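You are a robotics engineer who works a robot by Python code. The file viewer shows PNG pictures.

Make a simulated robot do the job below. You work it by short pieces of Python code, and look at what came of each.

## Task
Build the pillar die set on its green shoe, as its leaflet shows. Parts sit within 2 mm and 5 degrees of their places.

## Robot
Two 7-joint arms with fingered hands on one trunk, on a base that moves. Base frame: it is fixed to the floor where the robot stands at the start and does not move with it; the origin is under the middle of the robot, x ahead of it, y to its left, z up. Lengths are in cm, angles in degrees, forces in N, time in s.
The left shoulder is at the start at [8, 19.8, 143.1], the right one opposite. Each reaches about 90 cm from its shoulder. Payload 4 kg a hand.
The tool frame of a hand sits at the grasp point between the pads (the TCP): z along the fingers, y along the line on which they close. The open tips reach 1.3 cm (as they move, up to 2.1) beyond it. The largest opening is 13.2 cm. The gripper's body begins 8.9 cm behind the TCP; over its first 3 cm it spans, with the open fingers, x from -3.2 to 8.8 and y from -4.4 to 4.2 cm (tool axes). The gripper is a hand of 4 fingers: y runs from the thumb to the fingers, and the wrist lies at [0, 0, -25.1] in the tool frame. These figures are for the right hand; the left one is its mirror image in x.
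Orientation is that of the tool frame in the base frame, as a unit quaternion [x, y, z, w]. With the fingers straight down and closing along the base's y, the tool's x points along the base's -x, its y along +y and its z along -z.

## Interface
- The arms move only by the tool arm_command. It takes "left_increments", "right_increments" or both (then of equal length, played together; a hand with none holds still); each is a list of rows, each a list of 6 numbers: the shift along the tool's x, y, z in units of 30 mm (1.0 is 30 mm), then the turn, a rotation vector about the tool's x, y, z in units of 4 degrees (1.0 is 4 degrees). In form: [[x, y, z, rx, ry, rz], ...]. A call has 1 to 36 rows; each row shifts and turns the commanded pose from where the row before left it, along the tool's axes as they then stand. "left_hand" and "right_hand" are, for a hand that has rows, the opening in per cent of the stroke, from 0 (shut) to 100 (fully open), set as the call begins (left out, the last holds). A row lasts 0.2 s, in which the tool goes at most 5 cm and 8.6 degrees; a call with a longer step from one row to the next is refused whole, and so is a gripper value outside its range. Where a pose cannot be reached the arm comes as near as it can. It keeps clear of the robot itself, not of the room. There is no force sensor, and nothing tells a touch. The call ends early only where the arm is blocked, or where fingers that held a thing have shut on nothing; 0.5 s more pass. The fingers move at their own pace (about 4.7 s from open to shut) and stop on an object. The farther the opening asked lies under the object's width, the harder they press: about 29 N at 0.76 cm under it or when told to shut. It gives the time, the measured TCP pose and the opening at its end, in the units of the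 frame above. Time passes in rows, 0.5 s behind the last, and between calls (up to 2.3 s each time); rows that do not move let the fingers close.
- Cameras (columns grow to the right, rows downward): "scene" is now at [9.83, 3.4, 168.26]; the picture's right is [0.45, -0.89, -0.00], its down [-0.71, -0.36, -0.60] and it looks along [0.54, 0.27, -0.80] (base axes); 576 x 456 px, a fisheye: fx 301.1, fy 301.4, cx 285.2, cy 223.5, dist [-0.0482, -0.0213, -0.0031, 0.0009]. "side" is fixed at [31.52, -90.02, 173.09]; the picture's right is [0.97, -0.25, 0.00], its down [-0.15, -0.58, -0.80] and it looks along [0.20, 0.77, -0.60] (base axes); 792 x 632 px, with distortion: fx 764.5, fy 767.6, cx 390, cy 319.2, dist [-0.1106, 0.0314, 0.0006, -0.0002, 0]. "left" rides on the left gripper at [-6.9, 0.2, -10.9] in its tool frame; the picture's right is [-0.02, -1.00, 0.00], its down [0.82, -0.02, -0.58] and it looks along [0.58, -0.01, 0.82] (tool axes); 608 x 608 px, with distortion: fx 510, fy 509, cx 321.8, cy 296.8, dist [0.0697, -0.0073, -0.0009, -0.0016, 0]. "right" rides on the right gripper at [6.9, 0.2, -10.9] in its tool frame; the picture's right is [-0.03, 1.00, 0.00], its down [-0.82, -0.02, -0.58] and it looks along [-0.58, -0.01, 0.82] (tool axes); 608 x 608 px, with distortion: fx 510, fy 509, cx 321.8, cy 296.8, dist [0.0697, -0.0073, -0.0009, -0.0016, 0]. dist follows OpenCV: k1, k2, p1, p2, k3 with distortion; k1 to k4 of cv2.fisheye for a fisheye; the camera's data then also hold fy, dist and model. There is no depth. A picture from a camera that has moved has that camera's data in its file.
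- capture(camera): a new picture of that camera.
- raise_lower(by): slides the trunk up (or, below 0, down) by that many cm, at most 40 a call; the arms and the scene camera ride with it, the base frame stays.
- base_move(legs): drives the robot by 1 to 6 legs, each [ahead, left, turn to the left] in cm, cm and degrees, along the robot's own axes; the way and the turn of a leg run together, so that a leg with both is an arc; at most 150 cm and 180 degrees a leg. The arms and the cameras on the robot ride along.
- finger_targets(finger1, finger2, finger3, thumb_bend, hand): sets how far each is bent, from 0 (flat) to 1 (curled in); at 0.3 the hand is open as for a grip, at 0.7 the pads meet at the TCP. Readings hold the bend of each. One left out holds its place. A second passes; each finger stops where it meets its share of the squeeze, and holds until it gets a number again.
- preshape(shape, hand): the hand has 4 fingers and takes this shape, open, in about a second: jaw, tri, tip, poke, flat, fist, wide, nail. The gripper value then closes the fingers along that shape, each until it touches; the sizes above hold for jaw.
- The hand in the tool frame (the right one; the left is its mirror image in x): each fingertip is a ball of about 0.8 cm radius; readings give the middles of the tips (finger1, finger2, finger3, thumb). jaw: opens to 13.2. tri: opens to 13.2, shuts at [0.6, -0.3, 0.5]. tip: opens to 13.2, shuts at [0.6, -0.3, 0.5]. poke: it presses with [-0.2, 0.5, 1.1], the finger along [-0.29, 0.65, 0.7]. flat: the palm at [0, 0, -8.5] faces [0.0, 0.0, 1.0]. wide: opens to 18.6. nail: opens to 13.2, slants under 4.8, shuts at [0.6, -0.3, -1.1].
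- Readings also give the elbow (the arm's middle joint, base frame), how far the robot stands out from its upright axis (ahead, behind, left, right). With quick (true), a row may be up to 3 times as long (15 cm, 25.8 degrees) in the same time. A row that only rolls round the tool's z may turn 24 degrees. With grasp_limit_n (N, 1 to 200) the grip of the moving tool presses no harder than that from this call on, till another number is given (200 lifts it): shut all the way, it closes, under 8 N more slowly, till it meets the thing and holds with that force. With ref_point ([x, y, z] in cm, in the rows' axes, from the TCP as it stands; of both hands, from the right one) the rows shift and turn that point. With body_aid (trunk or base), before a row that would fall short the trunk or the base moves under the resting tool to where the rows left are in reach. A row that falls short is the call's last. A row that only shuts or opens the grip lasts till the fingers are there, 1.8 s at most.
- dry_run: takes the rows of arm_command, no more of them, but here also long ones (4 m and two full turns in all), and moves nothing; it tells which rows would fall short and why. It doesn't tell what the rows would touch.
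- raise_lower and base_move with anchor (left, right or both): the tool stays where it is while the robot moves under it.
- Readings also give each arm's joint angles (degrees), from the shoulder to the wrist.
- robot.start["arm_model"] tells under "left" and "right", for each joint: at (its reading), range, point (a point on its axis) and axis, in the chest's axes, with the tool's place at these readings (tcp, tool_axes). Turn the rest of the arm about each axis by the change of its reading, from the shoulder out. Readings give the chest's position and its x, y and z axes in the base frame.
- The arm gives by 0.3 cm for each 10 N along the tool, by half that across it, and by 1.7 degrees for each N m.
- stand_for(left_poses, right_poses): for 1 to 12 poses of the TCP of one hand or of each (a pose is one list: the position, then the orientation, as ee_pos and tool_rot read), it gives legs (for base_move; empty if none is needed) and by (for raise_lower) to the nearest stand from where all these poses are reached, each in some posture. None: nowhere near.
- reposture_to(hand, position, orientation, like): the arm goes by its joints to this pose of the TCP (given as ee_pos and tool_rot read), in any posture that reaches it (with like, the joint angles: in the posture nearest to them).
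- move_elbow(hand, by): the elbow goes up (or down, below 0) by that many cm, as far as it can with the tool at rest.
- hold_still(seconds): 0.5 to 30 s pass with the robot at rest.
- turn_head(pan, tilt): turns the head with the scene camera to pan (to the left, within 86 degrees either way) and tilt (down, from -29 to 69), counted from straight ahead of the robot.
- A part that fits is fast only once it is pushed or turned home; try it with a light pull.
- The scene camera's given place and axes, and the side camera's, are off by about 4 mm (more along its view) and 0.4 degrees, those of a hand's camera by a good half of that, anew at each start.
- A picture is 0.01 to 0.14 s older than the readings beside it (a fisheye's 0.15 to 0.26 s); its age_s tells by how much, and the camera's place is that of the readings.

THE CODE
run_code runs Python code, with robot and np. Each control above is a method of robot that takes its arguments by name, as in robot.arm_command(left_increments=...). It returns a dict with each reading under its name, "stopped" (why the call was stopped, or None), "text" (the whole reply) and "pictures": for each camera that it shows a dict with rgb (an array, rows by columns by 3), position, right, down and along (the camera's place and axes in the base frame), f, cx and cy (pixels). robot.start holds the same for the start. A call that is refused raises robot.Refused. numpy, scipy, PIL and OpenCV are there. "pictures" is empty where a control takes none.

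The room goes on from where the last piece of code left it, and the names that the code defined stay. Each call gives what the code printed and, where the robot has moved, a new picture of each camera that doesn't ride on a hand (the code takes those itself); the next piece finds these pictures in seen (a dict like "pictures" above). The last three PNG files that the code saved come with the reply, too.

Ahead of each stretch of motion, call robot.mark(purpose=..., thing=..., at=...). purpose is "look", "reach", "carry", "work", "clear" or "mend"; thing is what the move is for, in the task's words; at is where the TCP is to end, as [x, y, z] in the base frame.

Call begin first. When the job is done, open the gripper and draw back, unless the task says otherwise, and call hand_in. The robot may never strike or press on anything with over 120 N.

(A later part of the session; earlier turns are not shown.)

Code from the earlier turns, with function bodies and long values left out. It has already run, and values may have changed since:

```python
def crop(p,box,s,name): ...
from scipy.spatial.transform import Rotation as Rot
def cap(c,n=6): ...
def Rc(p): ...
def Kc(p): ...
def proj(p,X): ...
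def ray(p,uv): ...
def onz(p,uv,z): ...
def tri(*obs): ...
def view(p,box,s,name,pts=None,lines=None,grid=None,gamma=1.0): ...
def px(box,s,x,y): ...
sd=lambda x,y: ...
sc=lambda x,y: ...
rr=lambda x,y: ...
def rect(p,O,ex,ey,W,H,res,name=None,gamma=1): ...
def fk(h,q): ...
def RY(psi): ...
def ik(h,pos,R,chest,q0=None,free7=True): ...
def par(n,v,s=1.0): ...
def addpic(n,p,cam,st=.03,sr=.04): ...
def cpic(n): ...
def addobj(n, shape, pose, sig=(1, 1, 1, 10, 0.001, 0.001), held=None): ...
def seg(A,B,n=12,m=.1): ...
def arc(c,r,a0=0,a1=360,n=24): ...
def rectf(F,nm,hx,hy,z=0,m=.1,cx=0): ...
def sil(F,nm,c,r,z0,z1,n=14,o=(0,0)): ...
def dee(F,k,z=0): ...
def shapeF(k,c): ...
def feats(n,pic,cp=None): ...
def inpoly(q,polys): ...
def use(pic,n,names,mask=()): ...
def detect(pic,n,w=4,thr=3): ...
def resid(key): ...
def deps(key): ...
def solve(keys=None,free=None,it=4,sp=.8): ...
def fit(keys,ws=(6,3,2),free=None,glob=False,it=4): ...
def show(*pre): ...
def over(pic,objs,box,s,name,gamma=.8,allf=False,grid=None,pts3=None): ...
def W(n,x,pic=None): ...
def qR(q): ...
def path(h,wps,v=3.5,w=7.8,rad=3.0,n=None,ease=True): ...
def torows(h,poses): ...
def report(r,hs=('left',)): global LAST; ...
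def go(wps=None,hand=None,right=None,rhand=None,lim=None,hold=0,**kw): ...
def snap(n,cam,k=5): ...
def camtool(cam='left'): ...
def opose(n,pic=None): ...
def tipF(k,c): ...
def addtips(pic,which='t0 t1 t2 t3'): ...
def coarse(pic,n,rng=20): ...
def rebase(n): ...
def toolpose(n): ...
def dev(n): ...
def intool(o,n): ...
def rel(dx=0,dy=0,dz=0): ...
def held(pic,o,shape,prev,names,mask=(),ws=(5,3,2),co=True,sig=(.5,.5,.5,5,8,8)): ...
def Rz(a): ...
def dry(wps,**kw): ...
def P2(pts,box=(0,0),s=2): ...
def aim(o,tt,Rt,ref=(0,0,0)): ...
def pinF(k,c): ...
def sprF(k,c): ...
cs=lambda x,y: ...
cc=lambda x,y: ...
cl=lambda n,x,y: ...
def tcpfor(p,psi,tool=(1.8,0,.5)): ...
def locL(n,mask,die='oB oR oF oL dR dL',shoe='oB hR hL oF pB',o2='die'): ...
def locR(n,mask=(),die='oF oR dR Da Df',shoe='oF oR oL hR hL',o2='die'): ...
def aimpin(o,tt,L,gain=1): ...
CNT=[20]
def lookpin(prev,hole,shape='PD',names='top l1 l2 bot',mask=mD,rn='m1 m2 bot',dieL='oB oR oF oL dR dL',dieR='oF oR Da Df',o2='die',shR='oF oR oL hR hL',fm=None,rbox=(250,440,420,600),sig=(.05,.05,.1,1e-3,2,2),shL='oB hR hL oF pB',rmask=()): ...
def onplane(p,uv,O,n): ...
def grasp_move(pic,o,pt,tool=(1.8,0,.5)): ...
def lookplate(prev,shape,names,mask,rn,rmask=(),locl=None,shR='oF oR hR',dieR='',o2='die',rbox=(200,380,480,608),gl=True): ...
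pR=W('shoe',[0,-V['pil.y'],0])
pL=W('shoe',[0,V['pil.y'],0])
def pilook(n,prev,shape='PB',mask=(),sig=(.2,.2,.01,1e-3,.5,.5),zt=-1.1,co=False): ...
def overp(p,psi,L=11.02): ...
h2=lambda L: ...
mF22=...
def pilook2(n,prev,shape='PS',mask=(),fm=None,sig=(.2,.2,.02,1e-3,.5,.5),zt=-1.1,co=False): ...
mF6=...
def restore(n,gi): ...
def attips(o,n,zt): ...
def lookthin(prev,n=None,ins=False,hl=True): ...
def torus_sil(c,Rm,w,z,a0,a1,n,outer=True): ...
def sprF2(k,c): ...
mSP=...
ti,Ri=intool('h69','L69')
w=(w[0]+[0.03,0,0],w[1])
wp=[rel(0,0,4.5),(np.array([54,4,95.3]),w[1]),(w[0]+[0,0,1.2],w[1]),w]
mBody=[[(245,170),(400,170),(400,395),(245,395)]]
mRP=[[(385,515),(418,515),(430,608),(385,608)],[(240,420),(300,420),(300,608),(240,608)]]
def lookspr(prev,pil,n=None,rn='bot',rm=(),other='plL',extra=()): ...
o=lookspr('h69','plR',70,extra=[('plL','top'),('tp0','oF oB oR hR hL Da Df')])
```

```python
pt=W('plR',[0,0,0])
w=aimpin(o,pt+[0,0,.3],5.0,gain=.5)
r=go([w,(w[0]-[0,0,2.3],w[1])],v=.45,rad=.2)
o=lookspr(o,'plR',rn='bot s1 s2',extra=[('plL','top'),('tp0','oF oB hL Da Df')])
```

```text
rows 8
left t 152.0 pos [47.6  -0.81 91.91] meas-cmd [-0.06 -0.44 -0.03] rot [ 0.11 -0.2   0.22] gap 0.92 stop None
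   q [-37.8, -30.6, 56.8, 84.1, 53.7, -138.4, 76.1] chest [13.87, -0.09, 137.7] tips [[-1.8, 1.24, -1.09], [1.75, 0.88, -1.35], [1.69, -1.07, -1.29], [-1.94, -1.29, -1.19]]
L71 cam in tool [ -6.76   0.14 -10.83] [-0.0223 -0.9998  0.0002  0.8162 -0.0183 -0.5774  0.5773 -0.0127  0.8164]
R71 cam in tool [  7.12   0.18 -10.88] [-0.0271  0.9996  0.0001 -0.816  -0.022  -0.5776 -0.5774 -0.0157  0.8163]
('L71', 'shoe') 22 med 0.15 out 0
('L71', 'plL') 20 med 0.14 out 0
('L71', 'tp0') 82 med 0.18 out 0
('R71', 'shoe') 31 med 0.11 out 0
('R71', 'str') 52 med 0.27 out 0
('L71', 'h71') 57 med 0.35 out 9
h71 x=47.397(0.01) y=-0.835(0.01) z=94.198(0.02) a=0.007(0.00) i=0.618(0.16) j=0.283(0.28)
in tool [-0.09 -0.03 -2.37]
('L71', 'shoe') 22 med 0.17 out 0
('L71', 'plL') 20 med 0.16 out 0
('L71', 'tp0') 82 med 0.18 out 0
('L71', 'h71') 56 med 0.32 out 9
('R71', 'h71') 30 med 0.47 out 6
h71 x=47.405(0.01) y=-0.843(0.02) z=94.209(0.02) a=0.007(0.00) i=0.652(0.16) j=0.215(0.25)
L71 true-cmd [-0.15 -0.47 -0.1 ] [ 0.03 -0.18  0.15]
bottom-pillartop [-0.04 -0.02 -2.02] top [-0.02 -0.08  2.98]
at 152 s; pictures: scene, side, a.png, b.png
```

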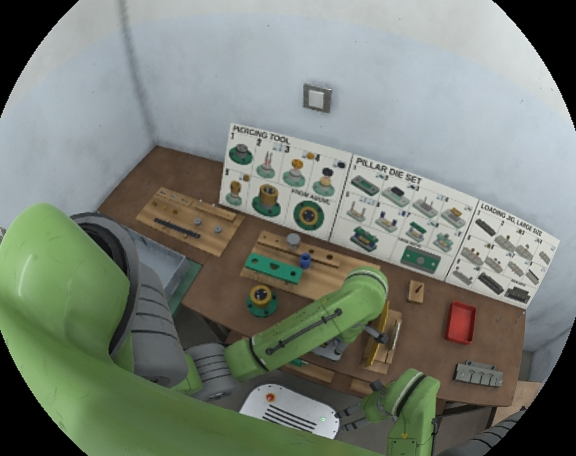

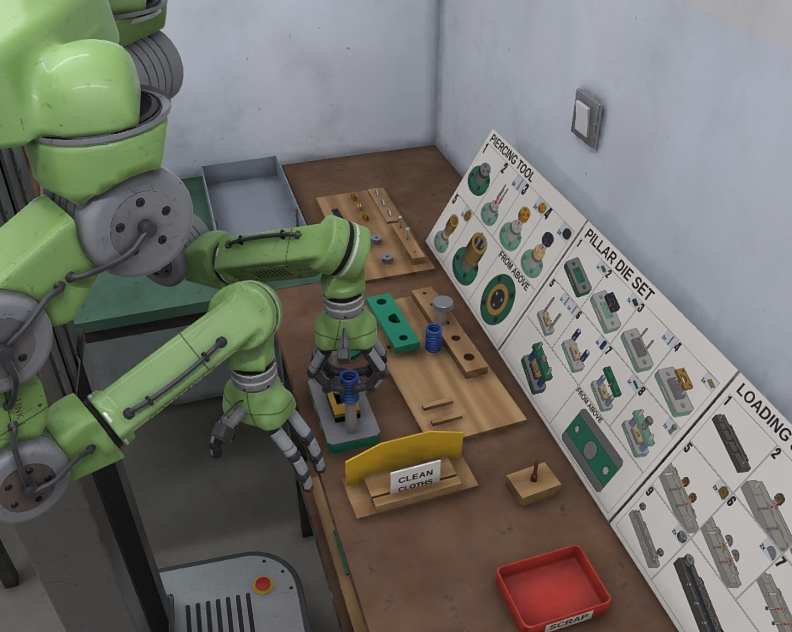

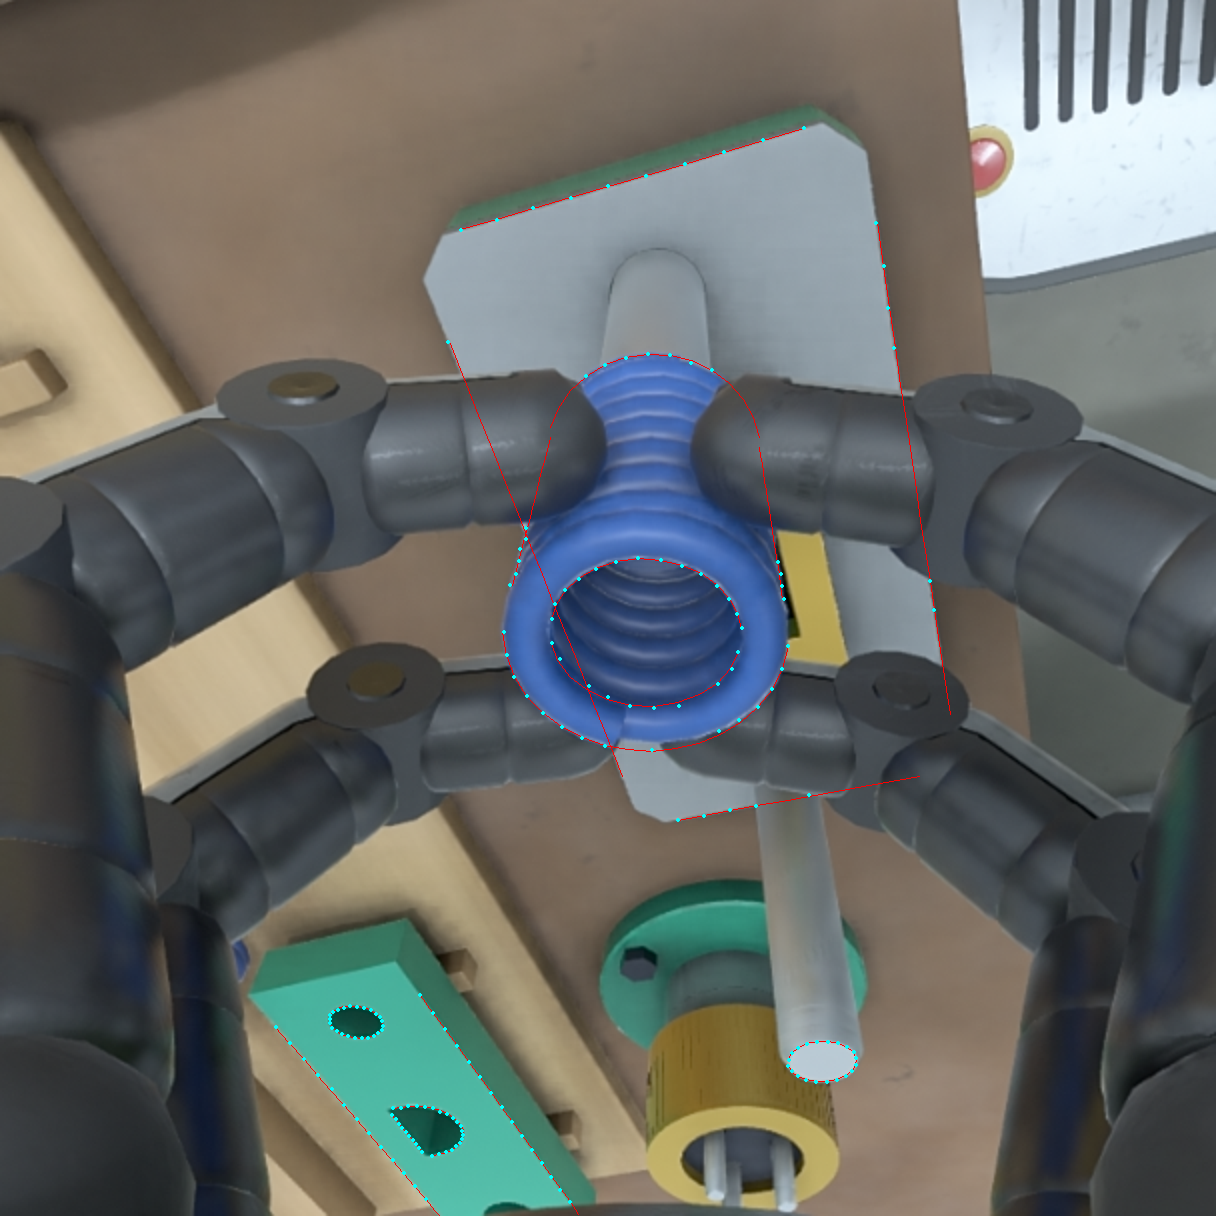

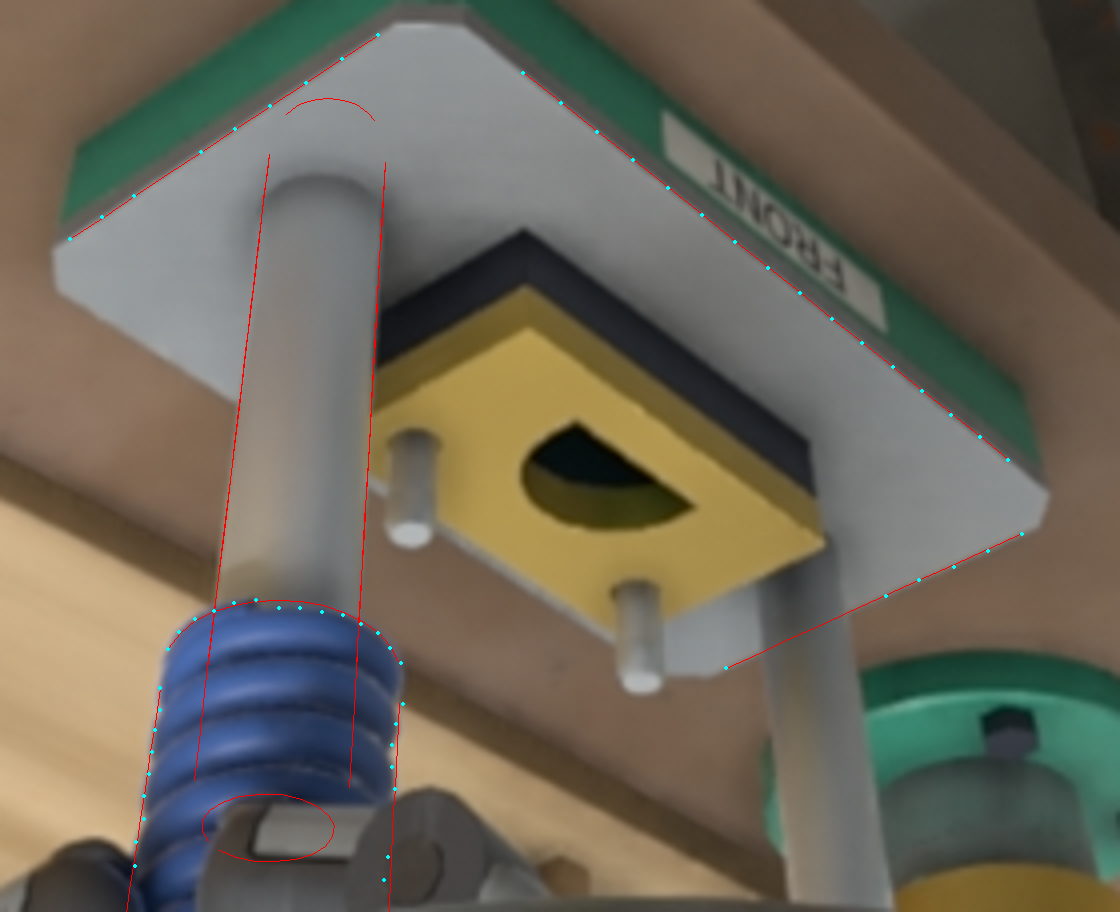

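```python
r=go([rel(.03,.02,-7.25)],v=1.0)
o=lookspr(o,'plR',rn='bot',extra=[('str','oF Df oL')],rm=[[(200,480),(480,480),(480,608),(200,608)]])
```

```text
rows 10
left t 154.5 pos [47.6  -0.77 84.63] meas-cmd [-0.09 -0.42 -0.06] rot [ 0.11 -0.2   0.22] gap 0.99 stop None
   q [-37.7, -26.1, 44.3, 82.2, 42.8, -121.7, 64.9] chest [13.84, -0.09, 137.7] tips [[-1.81, 1.24, -1.25], [1.75, 0.88, -1.35], [1.69, -1.07, -1.29], [-1.94, -1.29, -1.19]]
L72 cam in tool [ -6.96   0.2  -11.01] [-0.024  -0.9997  0.0004  0.8167 -0.0198 -0.5767  0.5766 -0.0135  0.8169]
R72 cam in tool [  6.85   0.17 -10.94] [-0.0271  0.9996  0.0002 -0.816  -0.022  -0.5776 -0.5774 -0.0158  0.8163]
('L72', 'shoe') 25 med 0.18 out 0
('L72', 'str') 22 med 0.27 out 3
('R72', 'shoe') 22 med 0.18 out 0
('R72', 'str') 9 med 0.48 out 1
('L72', 'h72') 44 med 0.39 out 3
h72 x=47.405(0.01) y=-0.851(0.01) z=87.041(0.02) a=0.044(0.00) i=1.307(0.19) j=-0.013(0.31)
in tool [-0.13 -0.03 -2.39]
('L72', 'shoe') 25 med 0.18 out 0
('L72', 'str') 22 med 0.28 out 3
('L72', 'h72') 45 med 0.38 out 4
('R72', 'h72') 12 med 0.40 out 3
h72 x=47.405(0.01) y=-0.853(0.02) z=87.045(0.02) a=0.044(0.00) i=1.239(0.19) j=-0.208(0.29)
L72 true-cmd [-0.16 -0.46 -0.04] [ 0.01 -0.3   0.2 ]
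bottom-pillartop [ 0.    0.02 -9.19] top [-0.02 -0.09 -4.19]
at 154 s; pictures: scene, side, a.png, b.png
```

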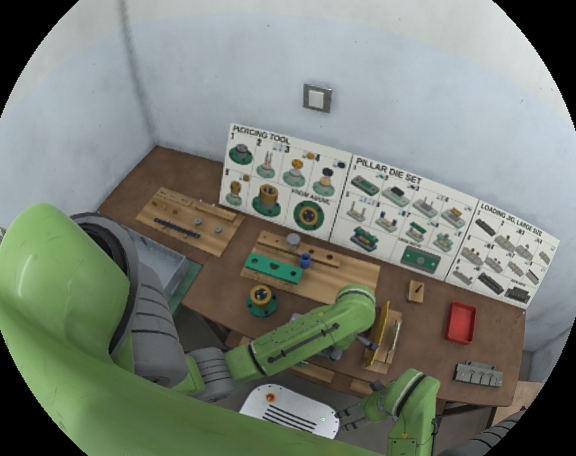

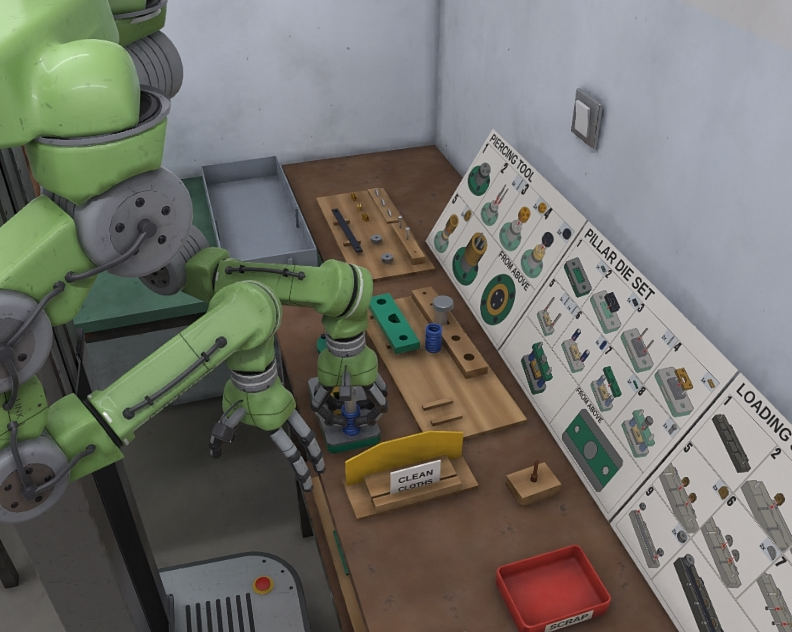

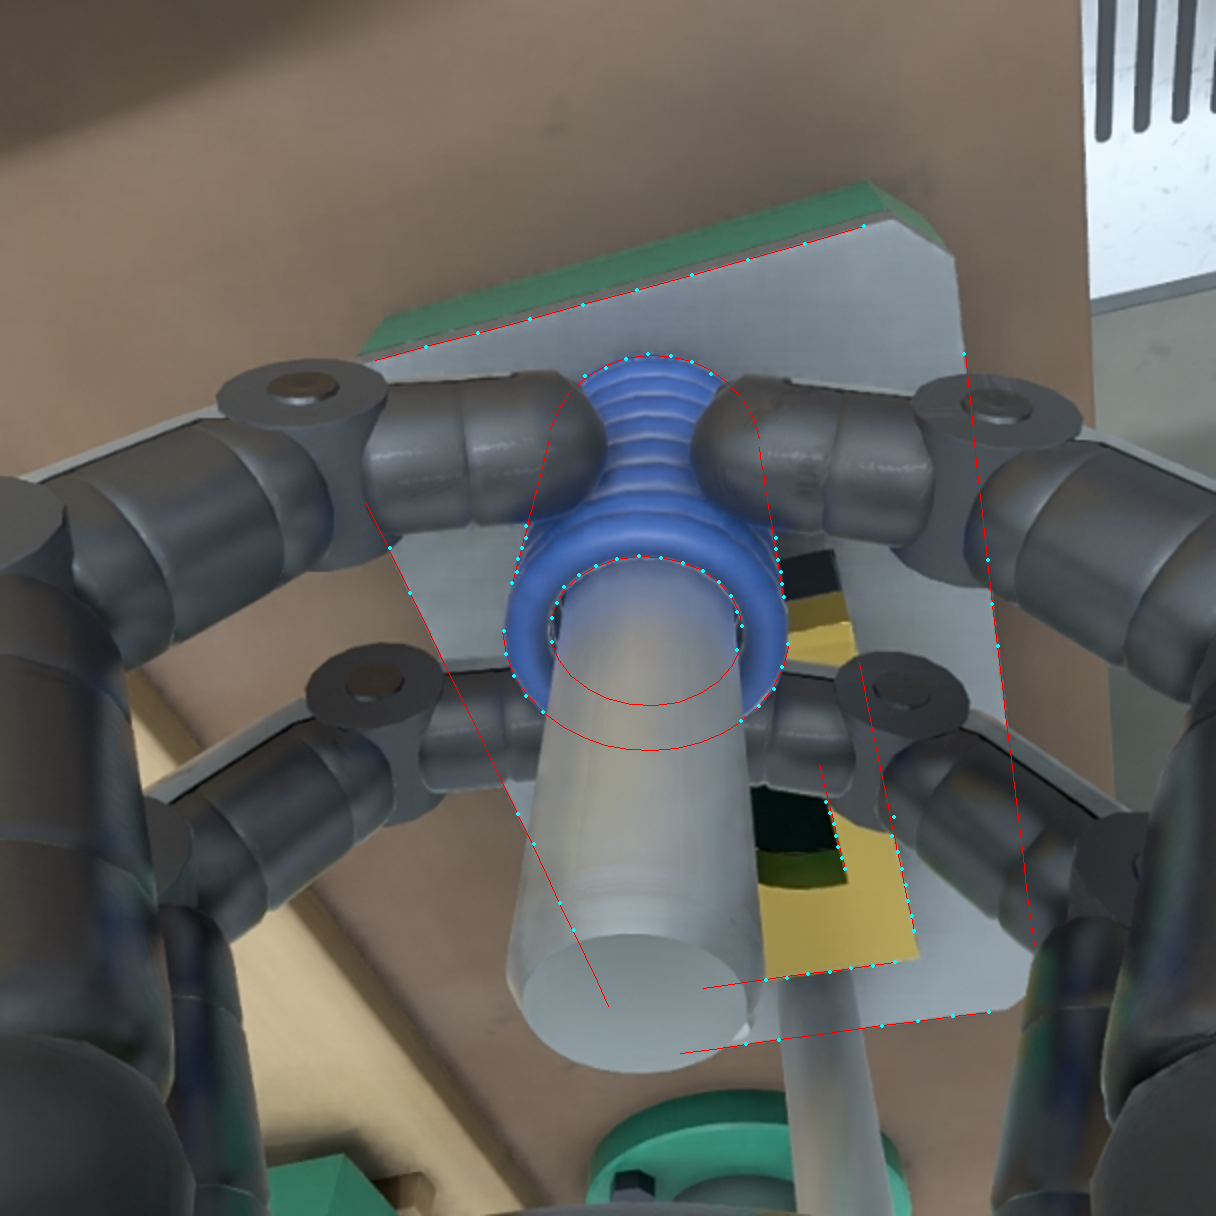

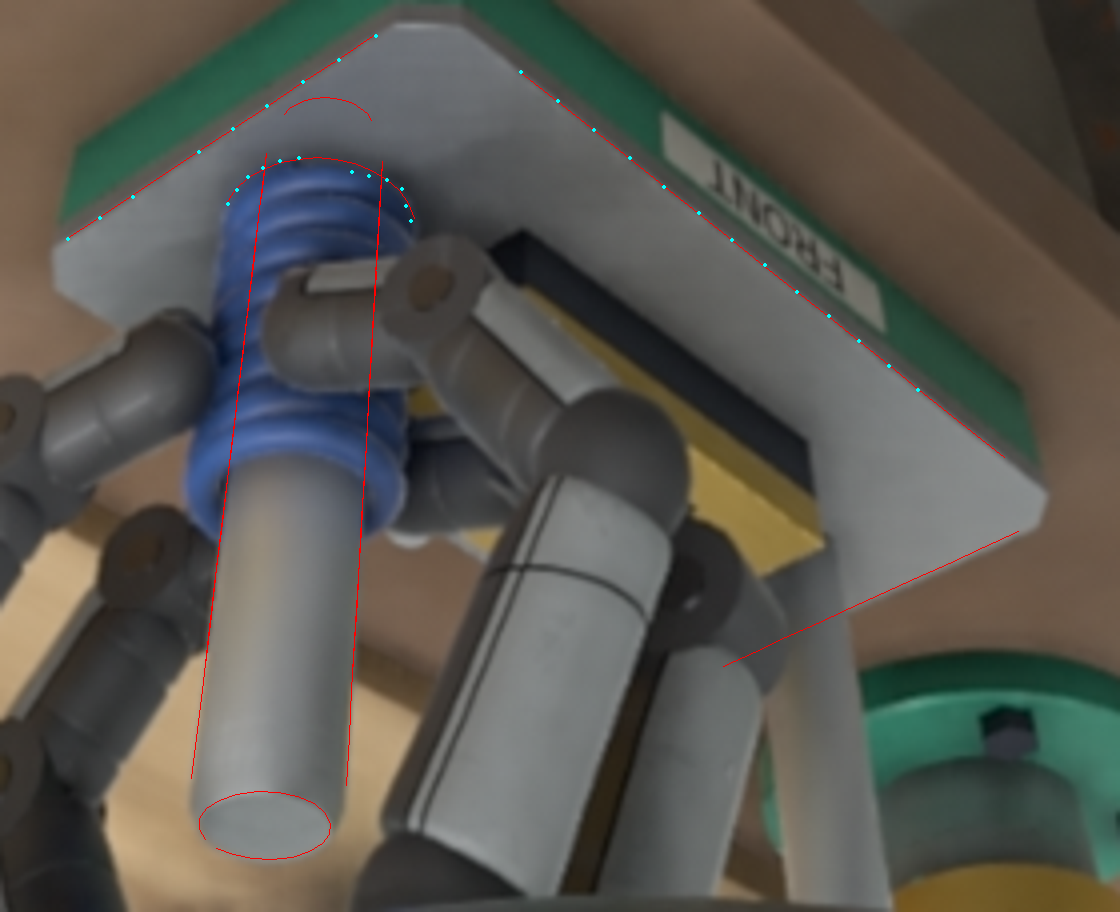

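```python
addobj('spR','SP',[47.41,-.78,86.97,0,0,0],sig=(.1,.1,.05,1e-3,.1,.1))
tg=tcpfor([67.26,17.815,85.8],-98,(0,0,-2.3))+np.array([.05,.17,.22])
wp=[rel(0,0,9),([60,11,93],-100),(tg+[0,0,6],-98),(tg,-98)]
print(dry(wp,v=3,rad=1.6))
robot.mark(purpose='clear',thing='spring',at=list(rel(0,0,9)[0]))
r=go([rel(0,0,-.05)],hand=26,hold=3)
robot.mark(purpose='reach',thing='second spring',at=list(tg))
r=go(wp,v=3,rad=1.6)
snap('L73','left'); CNT[0]=73
use('L73','spB','to ti tf s1 s2 bot'); use('L73','tp0','oF oR hR Da Df',mF22)
fit([('L73',k) for k in('spB','tp0')],(8,5,3,2),['L73']); dev('L73'); ti=intool('spB','L73')[0]; print(ti)
over('L73',['spB','tp0'],(0,0,608,608),2,'a.png')
```

```text
True
rows 4
left t 156.6 pos [47.69 -0.75 84.55] meas-cmd [ 0.   -0.4  -0.09] rot [ 0.11 -0.2   0.22] gap 3.21 stop None
   q [-37.7, -26.0, 44.2, 82.0, 42.6, -121.5, 64.8] chest [13.86, -0.09, 137.7] tips [[-1.81, 2.43, -1.08], [1.78, 2.41, -1.05], [1.8, -2.5, -1.1], [-1.9, -2.59, -1.12]]
rows 16
left t 161.0 pos [67.08 17.57 83.79] meas-cmd [-0.23 -0.42  0.07] rot [ 0.08 -0.09 -0.03] gap 3.36 stop None
   q [-2.8, 5.5, 31.0, 59.5, 39.8, -118.2, 34.7] chest [14.0, 0.04, 137.4] tips [[-1.82, 2.47, -1.0], [1.78, 2.41, -1.05], [1.8, -2.5, -1.1], [-1.9, -2.59, -1.12]]
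L73 cam in tool [ -7.02   0.13 -10.89] [-0.0257 -0.9997 -0.0021  0.8172 -0.0199 -0.576   0.5758 -0.0165  0.8174]
('L73', 'spB') 87 med 0.37 out 14
('L73', 'tp0') 45 med 0.18 out 0
L73 true-cmd [-0.29 -0.5  -0.02] [-0.01 -0.05  0.05]
[ 0.36  0.2  -2.09]
at 161 s; pictures: scene, side, a.png
```

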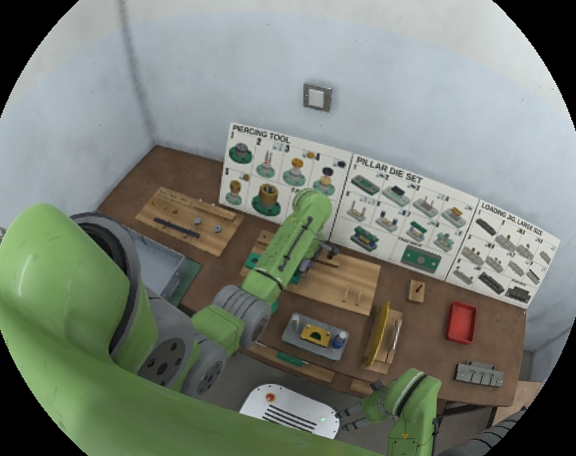

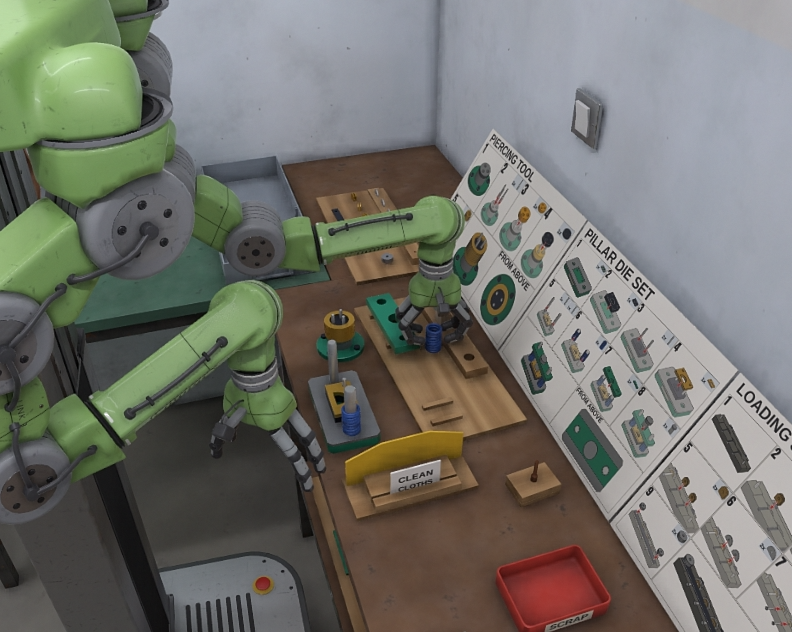

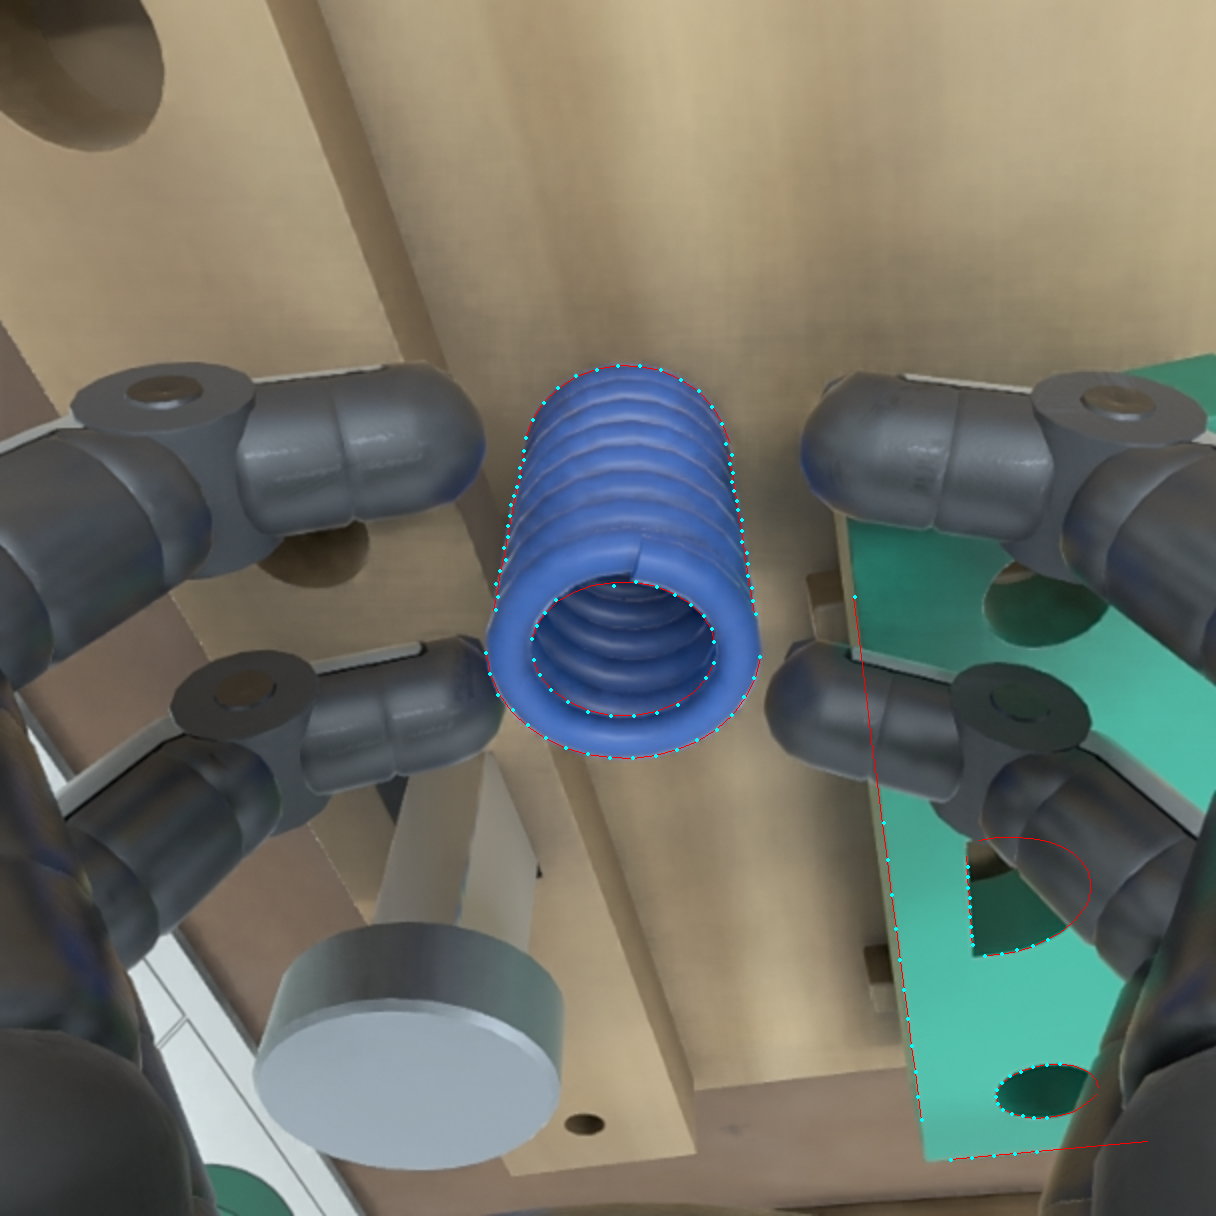

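```python
d=RY(-98)@[ti[0]+.03,ti[1],0]
r=go([rel(.8*d[0],.8*d[1],-.1)],hand=19,hold=1)
snap('L74','left'); CNT[0]=74
use('L74','spB','to ti tf s1 s2 bot',[h2([(380,365),(500,365),(535,420),(535,470),(490,520),(380,540)]),h2([(750,430),(790,370),(920,375),(920,545),(800,535),(750,480)])]); use('L74','tp0','oF oR hR Da Df',mF22)
fit([('L74',k) for k in('spB','tp0')],(8,5,3,2),['L74']); dev('L74'); ti=intool('spB','L74')[0]; print(ti)
over('L74',['spB','tp0'],(0,0,608,608),2,'a.png')
if np.hypot(*ti[:2])<.2:
    d=RY(-98)@[ti[0]+.03,ti[1],0]
    r=go([rel(*(.6*d))],hand=6,lim=20,hold=5)
    robot.mark(purpose='carry',thing='second spring',at=[pL[0],pL[1],84.7])
    r=go([rel(0,0,.8)],v=.3)
    snap('L75','left'); CNT[0]=75
    use('L75','tp0','oF oR hR Df',mF6); fit([('L75','tp0')],(6,3,2),['L75']); dev('L75')
    t_,R_=toolpose('L75'); addobj('h75','SP',[*(t_+R_@[-.05,-.03,ti[2]]),0,0,0],sig=(.3,.3,.3,1e-3,3,3),held='L75'); use('L75','h75','to ti tf s1 s2 bot',mSP); fit([('L75','h75')],(7,5,3,2),['h75']); show('h75'); ti,Ri=intool('h75','L75'); print(ti,ti+Ri@[0,0,-5])
    over('L75',['h75','tp0'],(0,0,608,608),2,'a.png')
```

```text
rows 2
left t 161.9 pos [67.2  17.71 83.66] meas-cmd [-0.31 -0.57  0.04] rot [ 0.16 -0.01 -0.03] gap 2.5 stop None
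   q [-2.4, 6.1, 30.6, 59.0, 39.6, -117.7, 34.1] chest [14.0, 0.04, 137.4] tips [[-1.83, 1.61, -1.34], [1.86, 1.71, -1.31], [1.77, -1.61, -1.16], [-1.92, -1.99, -1.21]]
L74 cam in tool [ -6.84   0.22 -10.94] [-0.0258 -0.9997 -0.0013  0.8176 -0.0204 -0.5754  0.5752 -0.0159  0.8179]
('L74', 'spB') 78 med 0.44 out 13
('L74', 'tp0') 36 med 0.16 out 0
L74 true-cmd [-0.23 -0.55 -0.03] [ 0.03 -0.03  0.04]
[ 0.09 -0.03 -2.21]
rows 6
left t 163.8 pos [67.32 17.9  83.62] meas-cmd [-0.18 -0.45  0.  ] rot [ 0.    0.   -0.03] gap 0.95 stop None
   q [-2.3, 6.1, 30.7, 59.0, 39.6, -117.8, 34.1] chest [14.01, 0.04, 137.4] tips [[-1.81, 1.22, -1.28], [1.78, 0.9, -1.33], [1.83, -1.12, -1.18], [-1.94, -1.17, -1.24]]
rows 3
left t 165.2 pos [67.43 17.94 84.43] meas-cmd [-0.07 -0.41  0.01] rot [ 0.08 -0.09 -0.03] gap 0.92 stop None
   q [-2.3, 5.9, 31.7, 59.2, 40.5, -119.4, 34.9] chest [14.02, 0.05, 137.4] tips [[-1.78, 1.15, -1.17], [1.79, 0.9, -1.29], [1.83, -1.12, -1.18], [-1.94, -1.17, -1.24]]
L75 cam in tool [ -6.92   0.19 -10.97] [-0.0271 -0.9996 -0.0031  0.817  -0.0204 -0.5763  0.576  -0.0181  0.8172]
('L75', 'tp0') 23 med 0.26 out 3
L75 true-cmd [-0.06 -0.48 -0.01] [-0.04 -0.03  0.16]
('L75', 'h75') 59 med 0.40 out 3
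h75 x=67.434(0.01) y=17.855(0.02) z=86.579(0.02) a=0.000(0.00) i=1.371(0.19) j=2.227(0.28)
[-0.02 -0.01 -2.17] [ 0.07 -0.22  2.83]
at 165 s; pictures: scene, side, a.png
```

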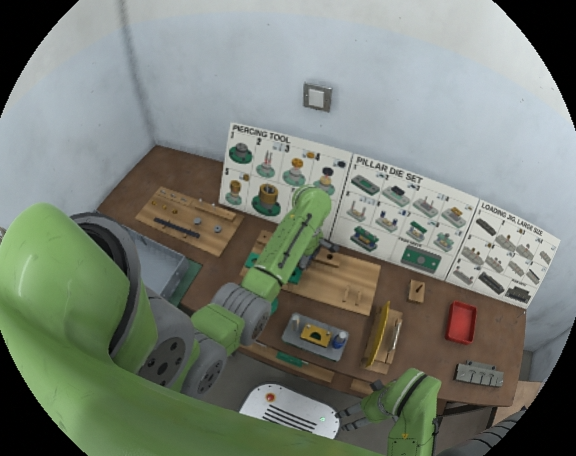

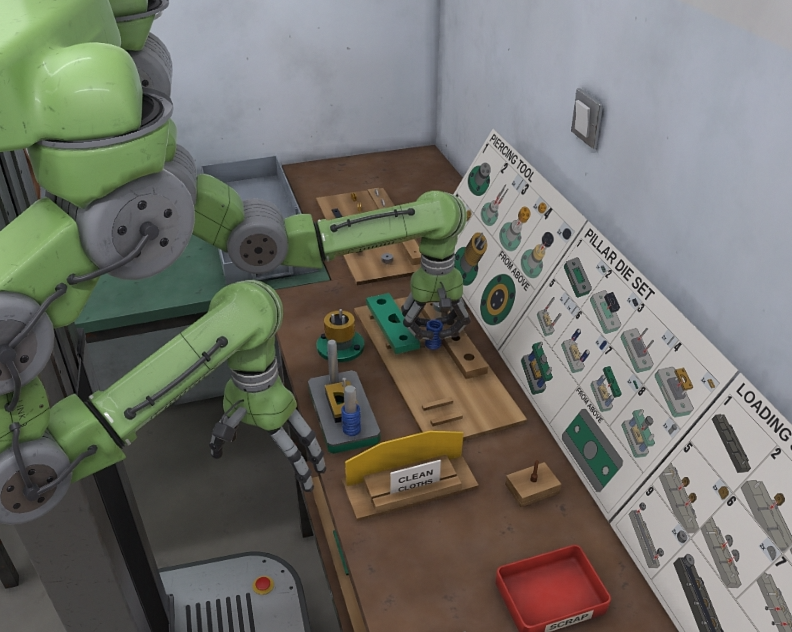

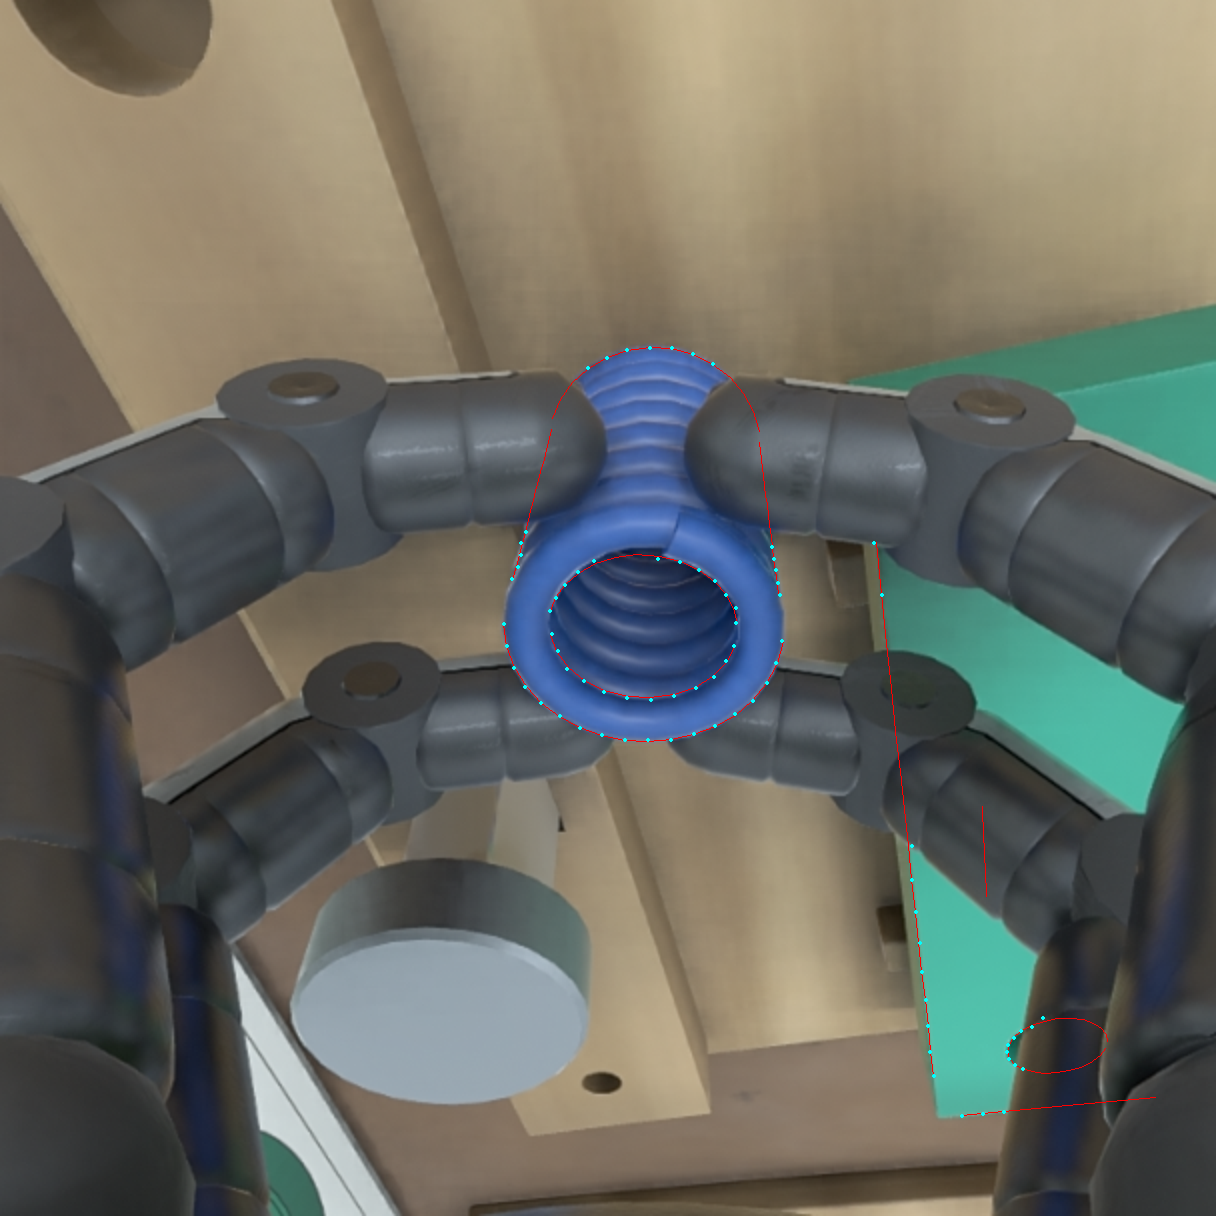

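```python
pt=W('plL',[0,0,0])
t_,R_=opose('h75'); M=Rot.from_rotvec(.85*np.cross(R_[:,2],[0,0,1])).as_matrix()
w=aim('h75',pt+[0,0,.65],Rot.from_euler('z',23,degrees=True).as_matrix()@M@R_,(0,0,-5)); w=(w[0]+[.07,-.03,.05],w[1])
wp=[rel(0,0,4.5),(np.array([54,14,95.2]),w[1]),(w[0]+[0,0,.9],w[1]),w]
print(w[0]); ok=dry(wp,v=2.2,rad=2.5); print(ok)
if ok:
    r=go(wp,v=2.2,rad=2.5)
    o=lookspr('h75','plL',rn='',extra=[('str','oB oF oR Da Df')],rm=[[(230,410),(310,410),(310,608),(230,608)]])
```

```text
[46.95 12.09 94.77]
True
rows 15
left t 168.8 pos [46.83 11.68 94.84] meas-cmd [-0.12 -0.41  0.07] rot [0.1  0.21 0.12] gap 0.92 stop None
   q [-18.1, -48.2, 64.9, 96.2, 56.4, -144.0, 89.9] chest [13.9, 0.03, 137.6] tips [[-1.78, 1.15, -1.17], [1.79, 0.9, -1.29], [1.83, -1.12, -1.18], [-1.94, -1.17, -1.24]]
L76 cam in tool [ -6.85   0.01 -10.82] [-0.0227 -0.9997  0.0003  0.8151 -0.0186 -0.579   0.5789 -0.0129  0.8153]
R76 cam in tool [  7.08   0.22 -10.96] [-0.0271  0.9996  0.0011 -0.8151 -0.0214 -0.5789 -0.5787 -0.0166  0.8154]
('L76', 'shoe') 16 med 0.19 out 0
('L76', 'str') 14 med 0.21 out 1
('R76', 'shoe') 28 med 0.14 out 0
('R76', 'str') 50 med 0.27 out 0
('L76', 'h76') 58 med 0.34 out 4
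h76 x=46.622(0.01) y=11.681(0.02) z=96.977(0.02) a=22.873(0.00) i=0.553(0.20) j=0.789(0.28)
in tool [-0.05  0.01 -2.19]
L76 true-cmd [-0.27 -0.36  0.02] [0.27 0.08 0.03]
bottom-pillartop [-0.34  0.07  0.75] top [-0.28  0.02  5.75]
at 169 s; pictures: scene, side, a.png, b.png
```

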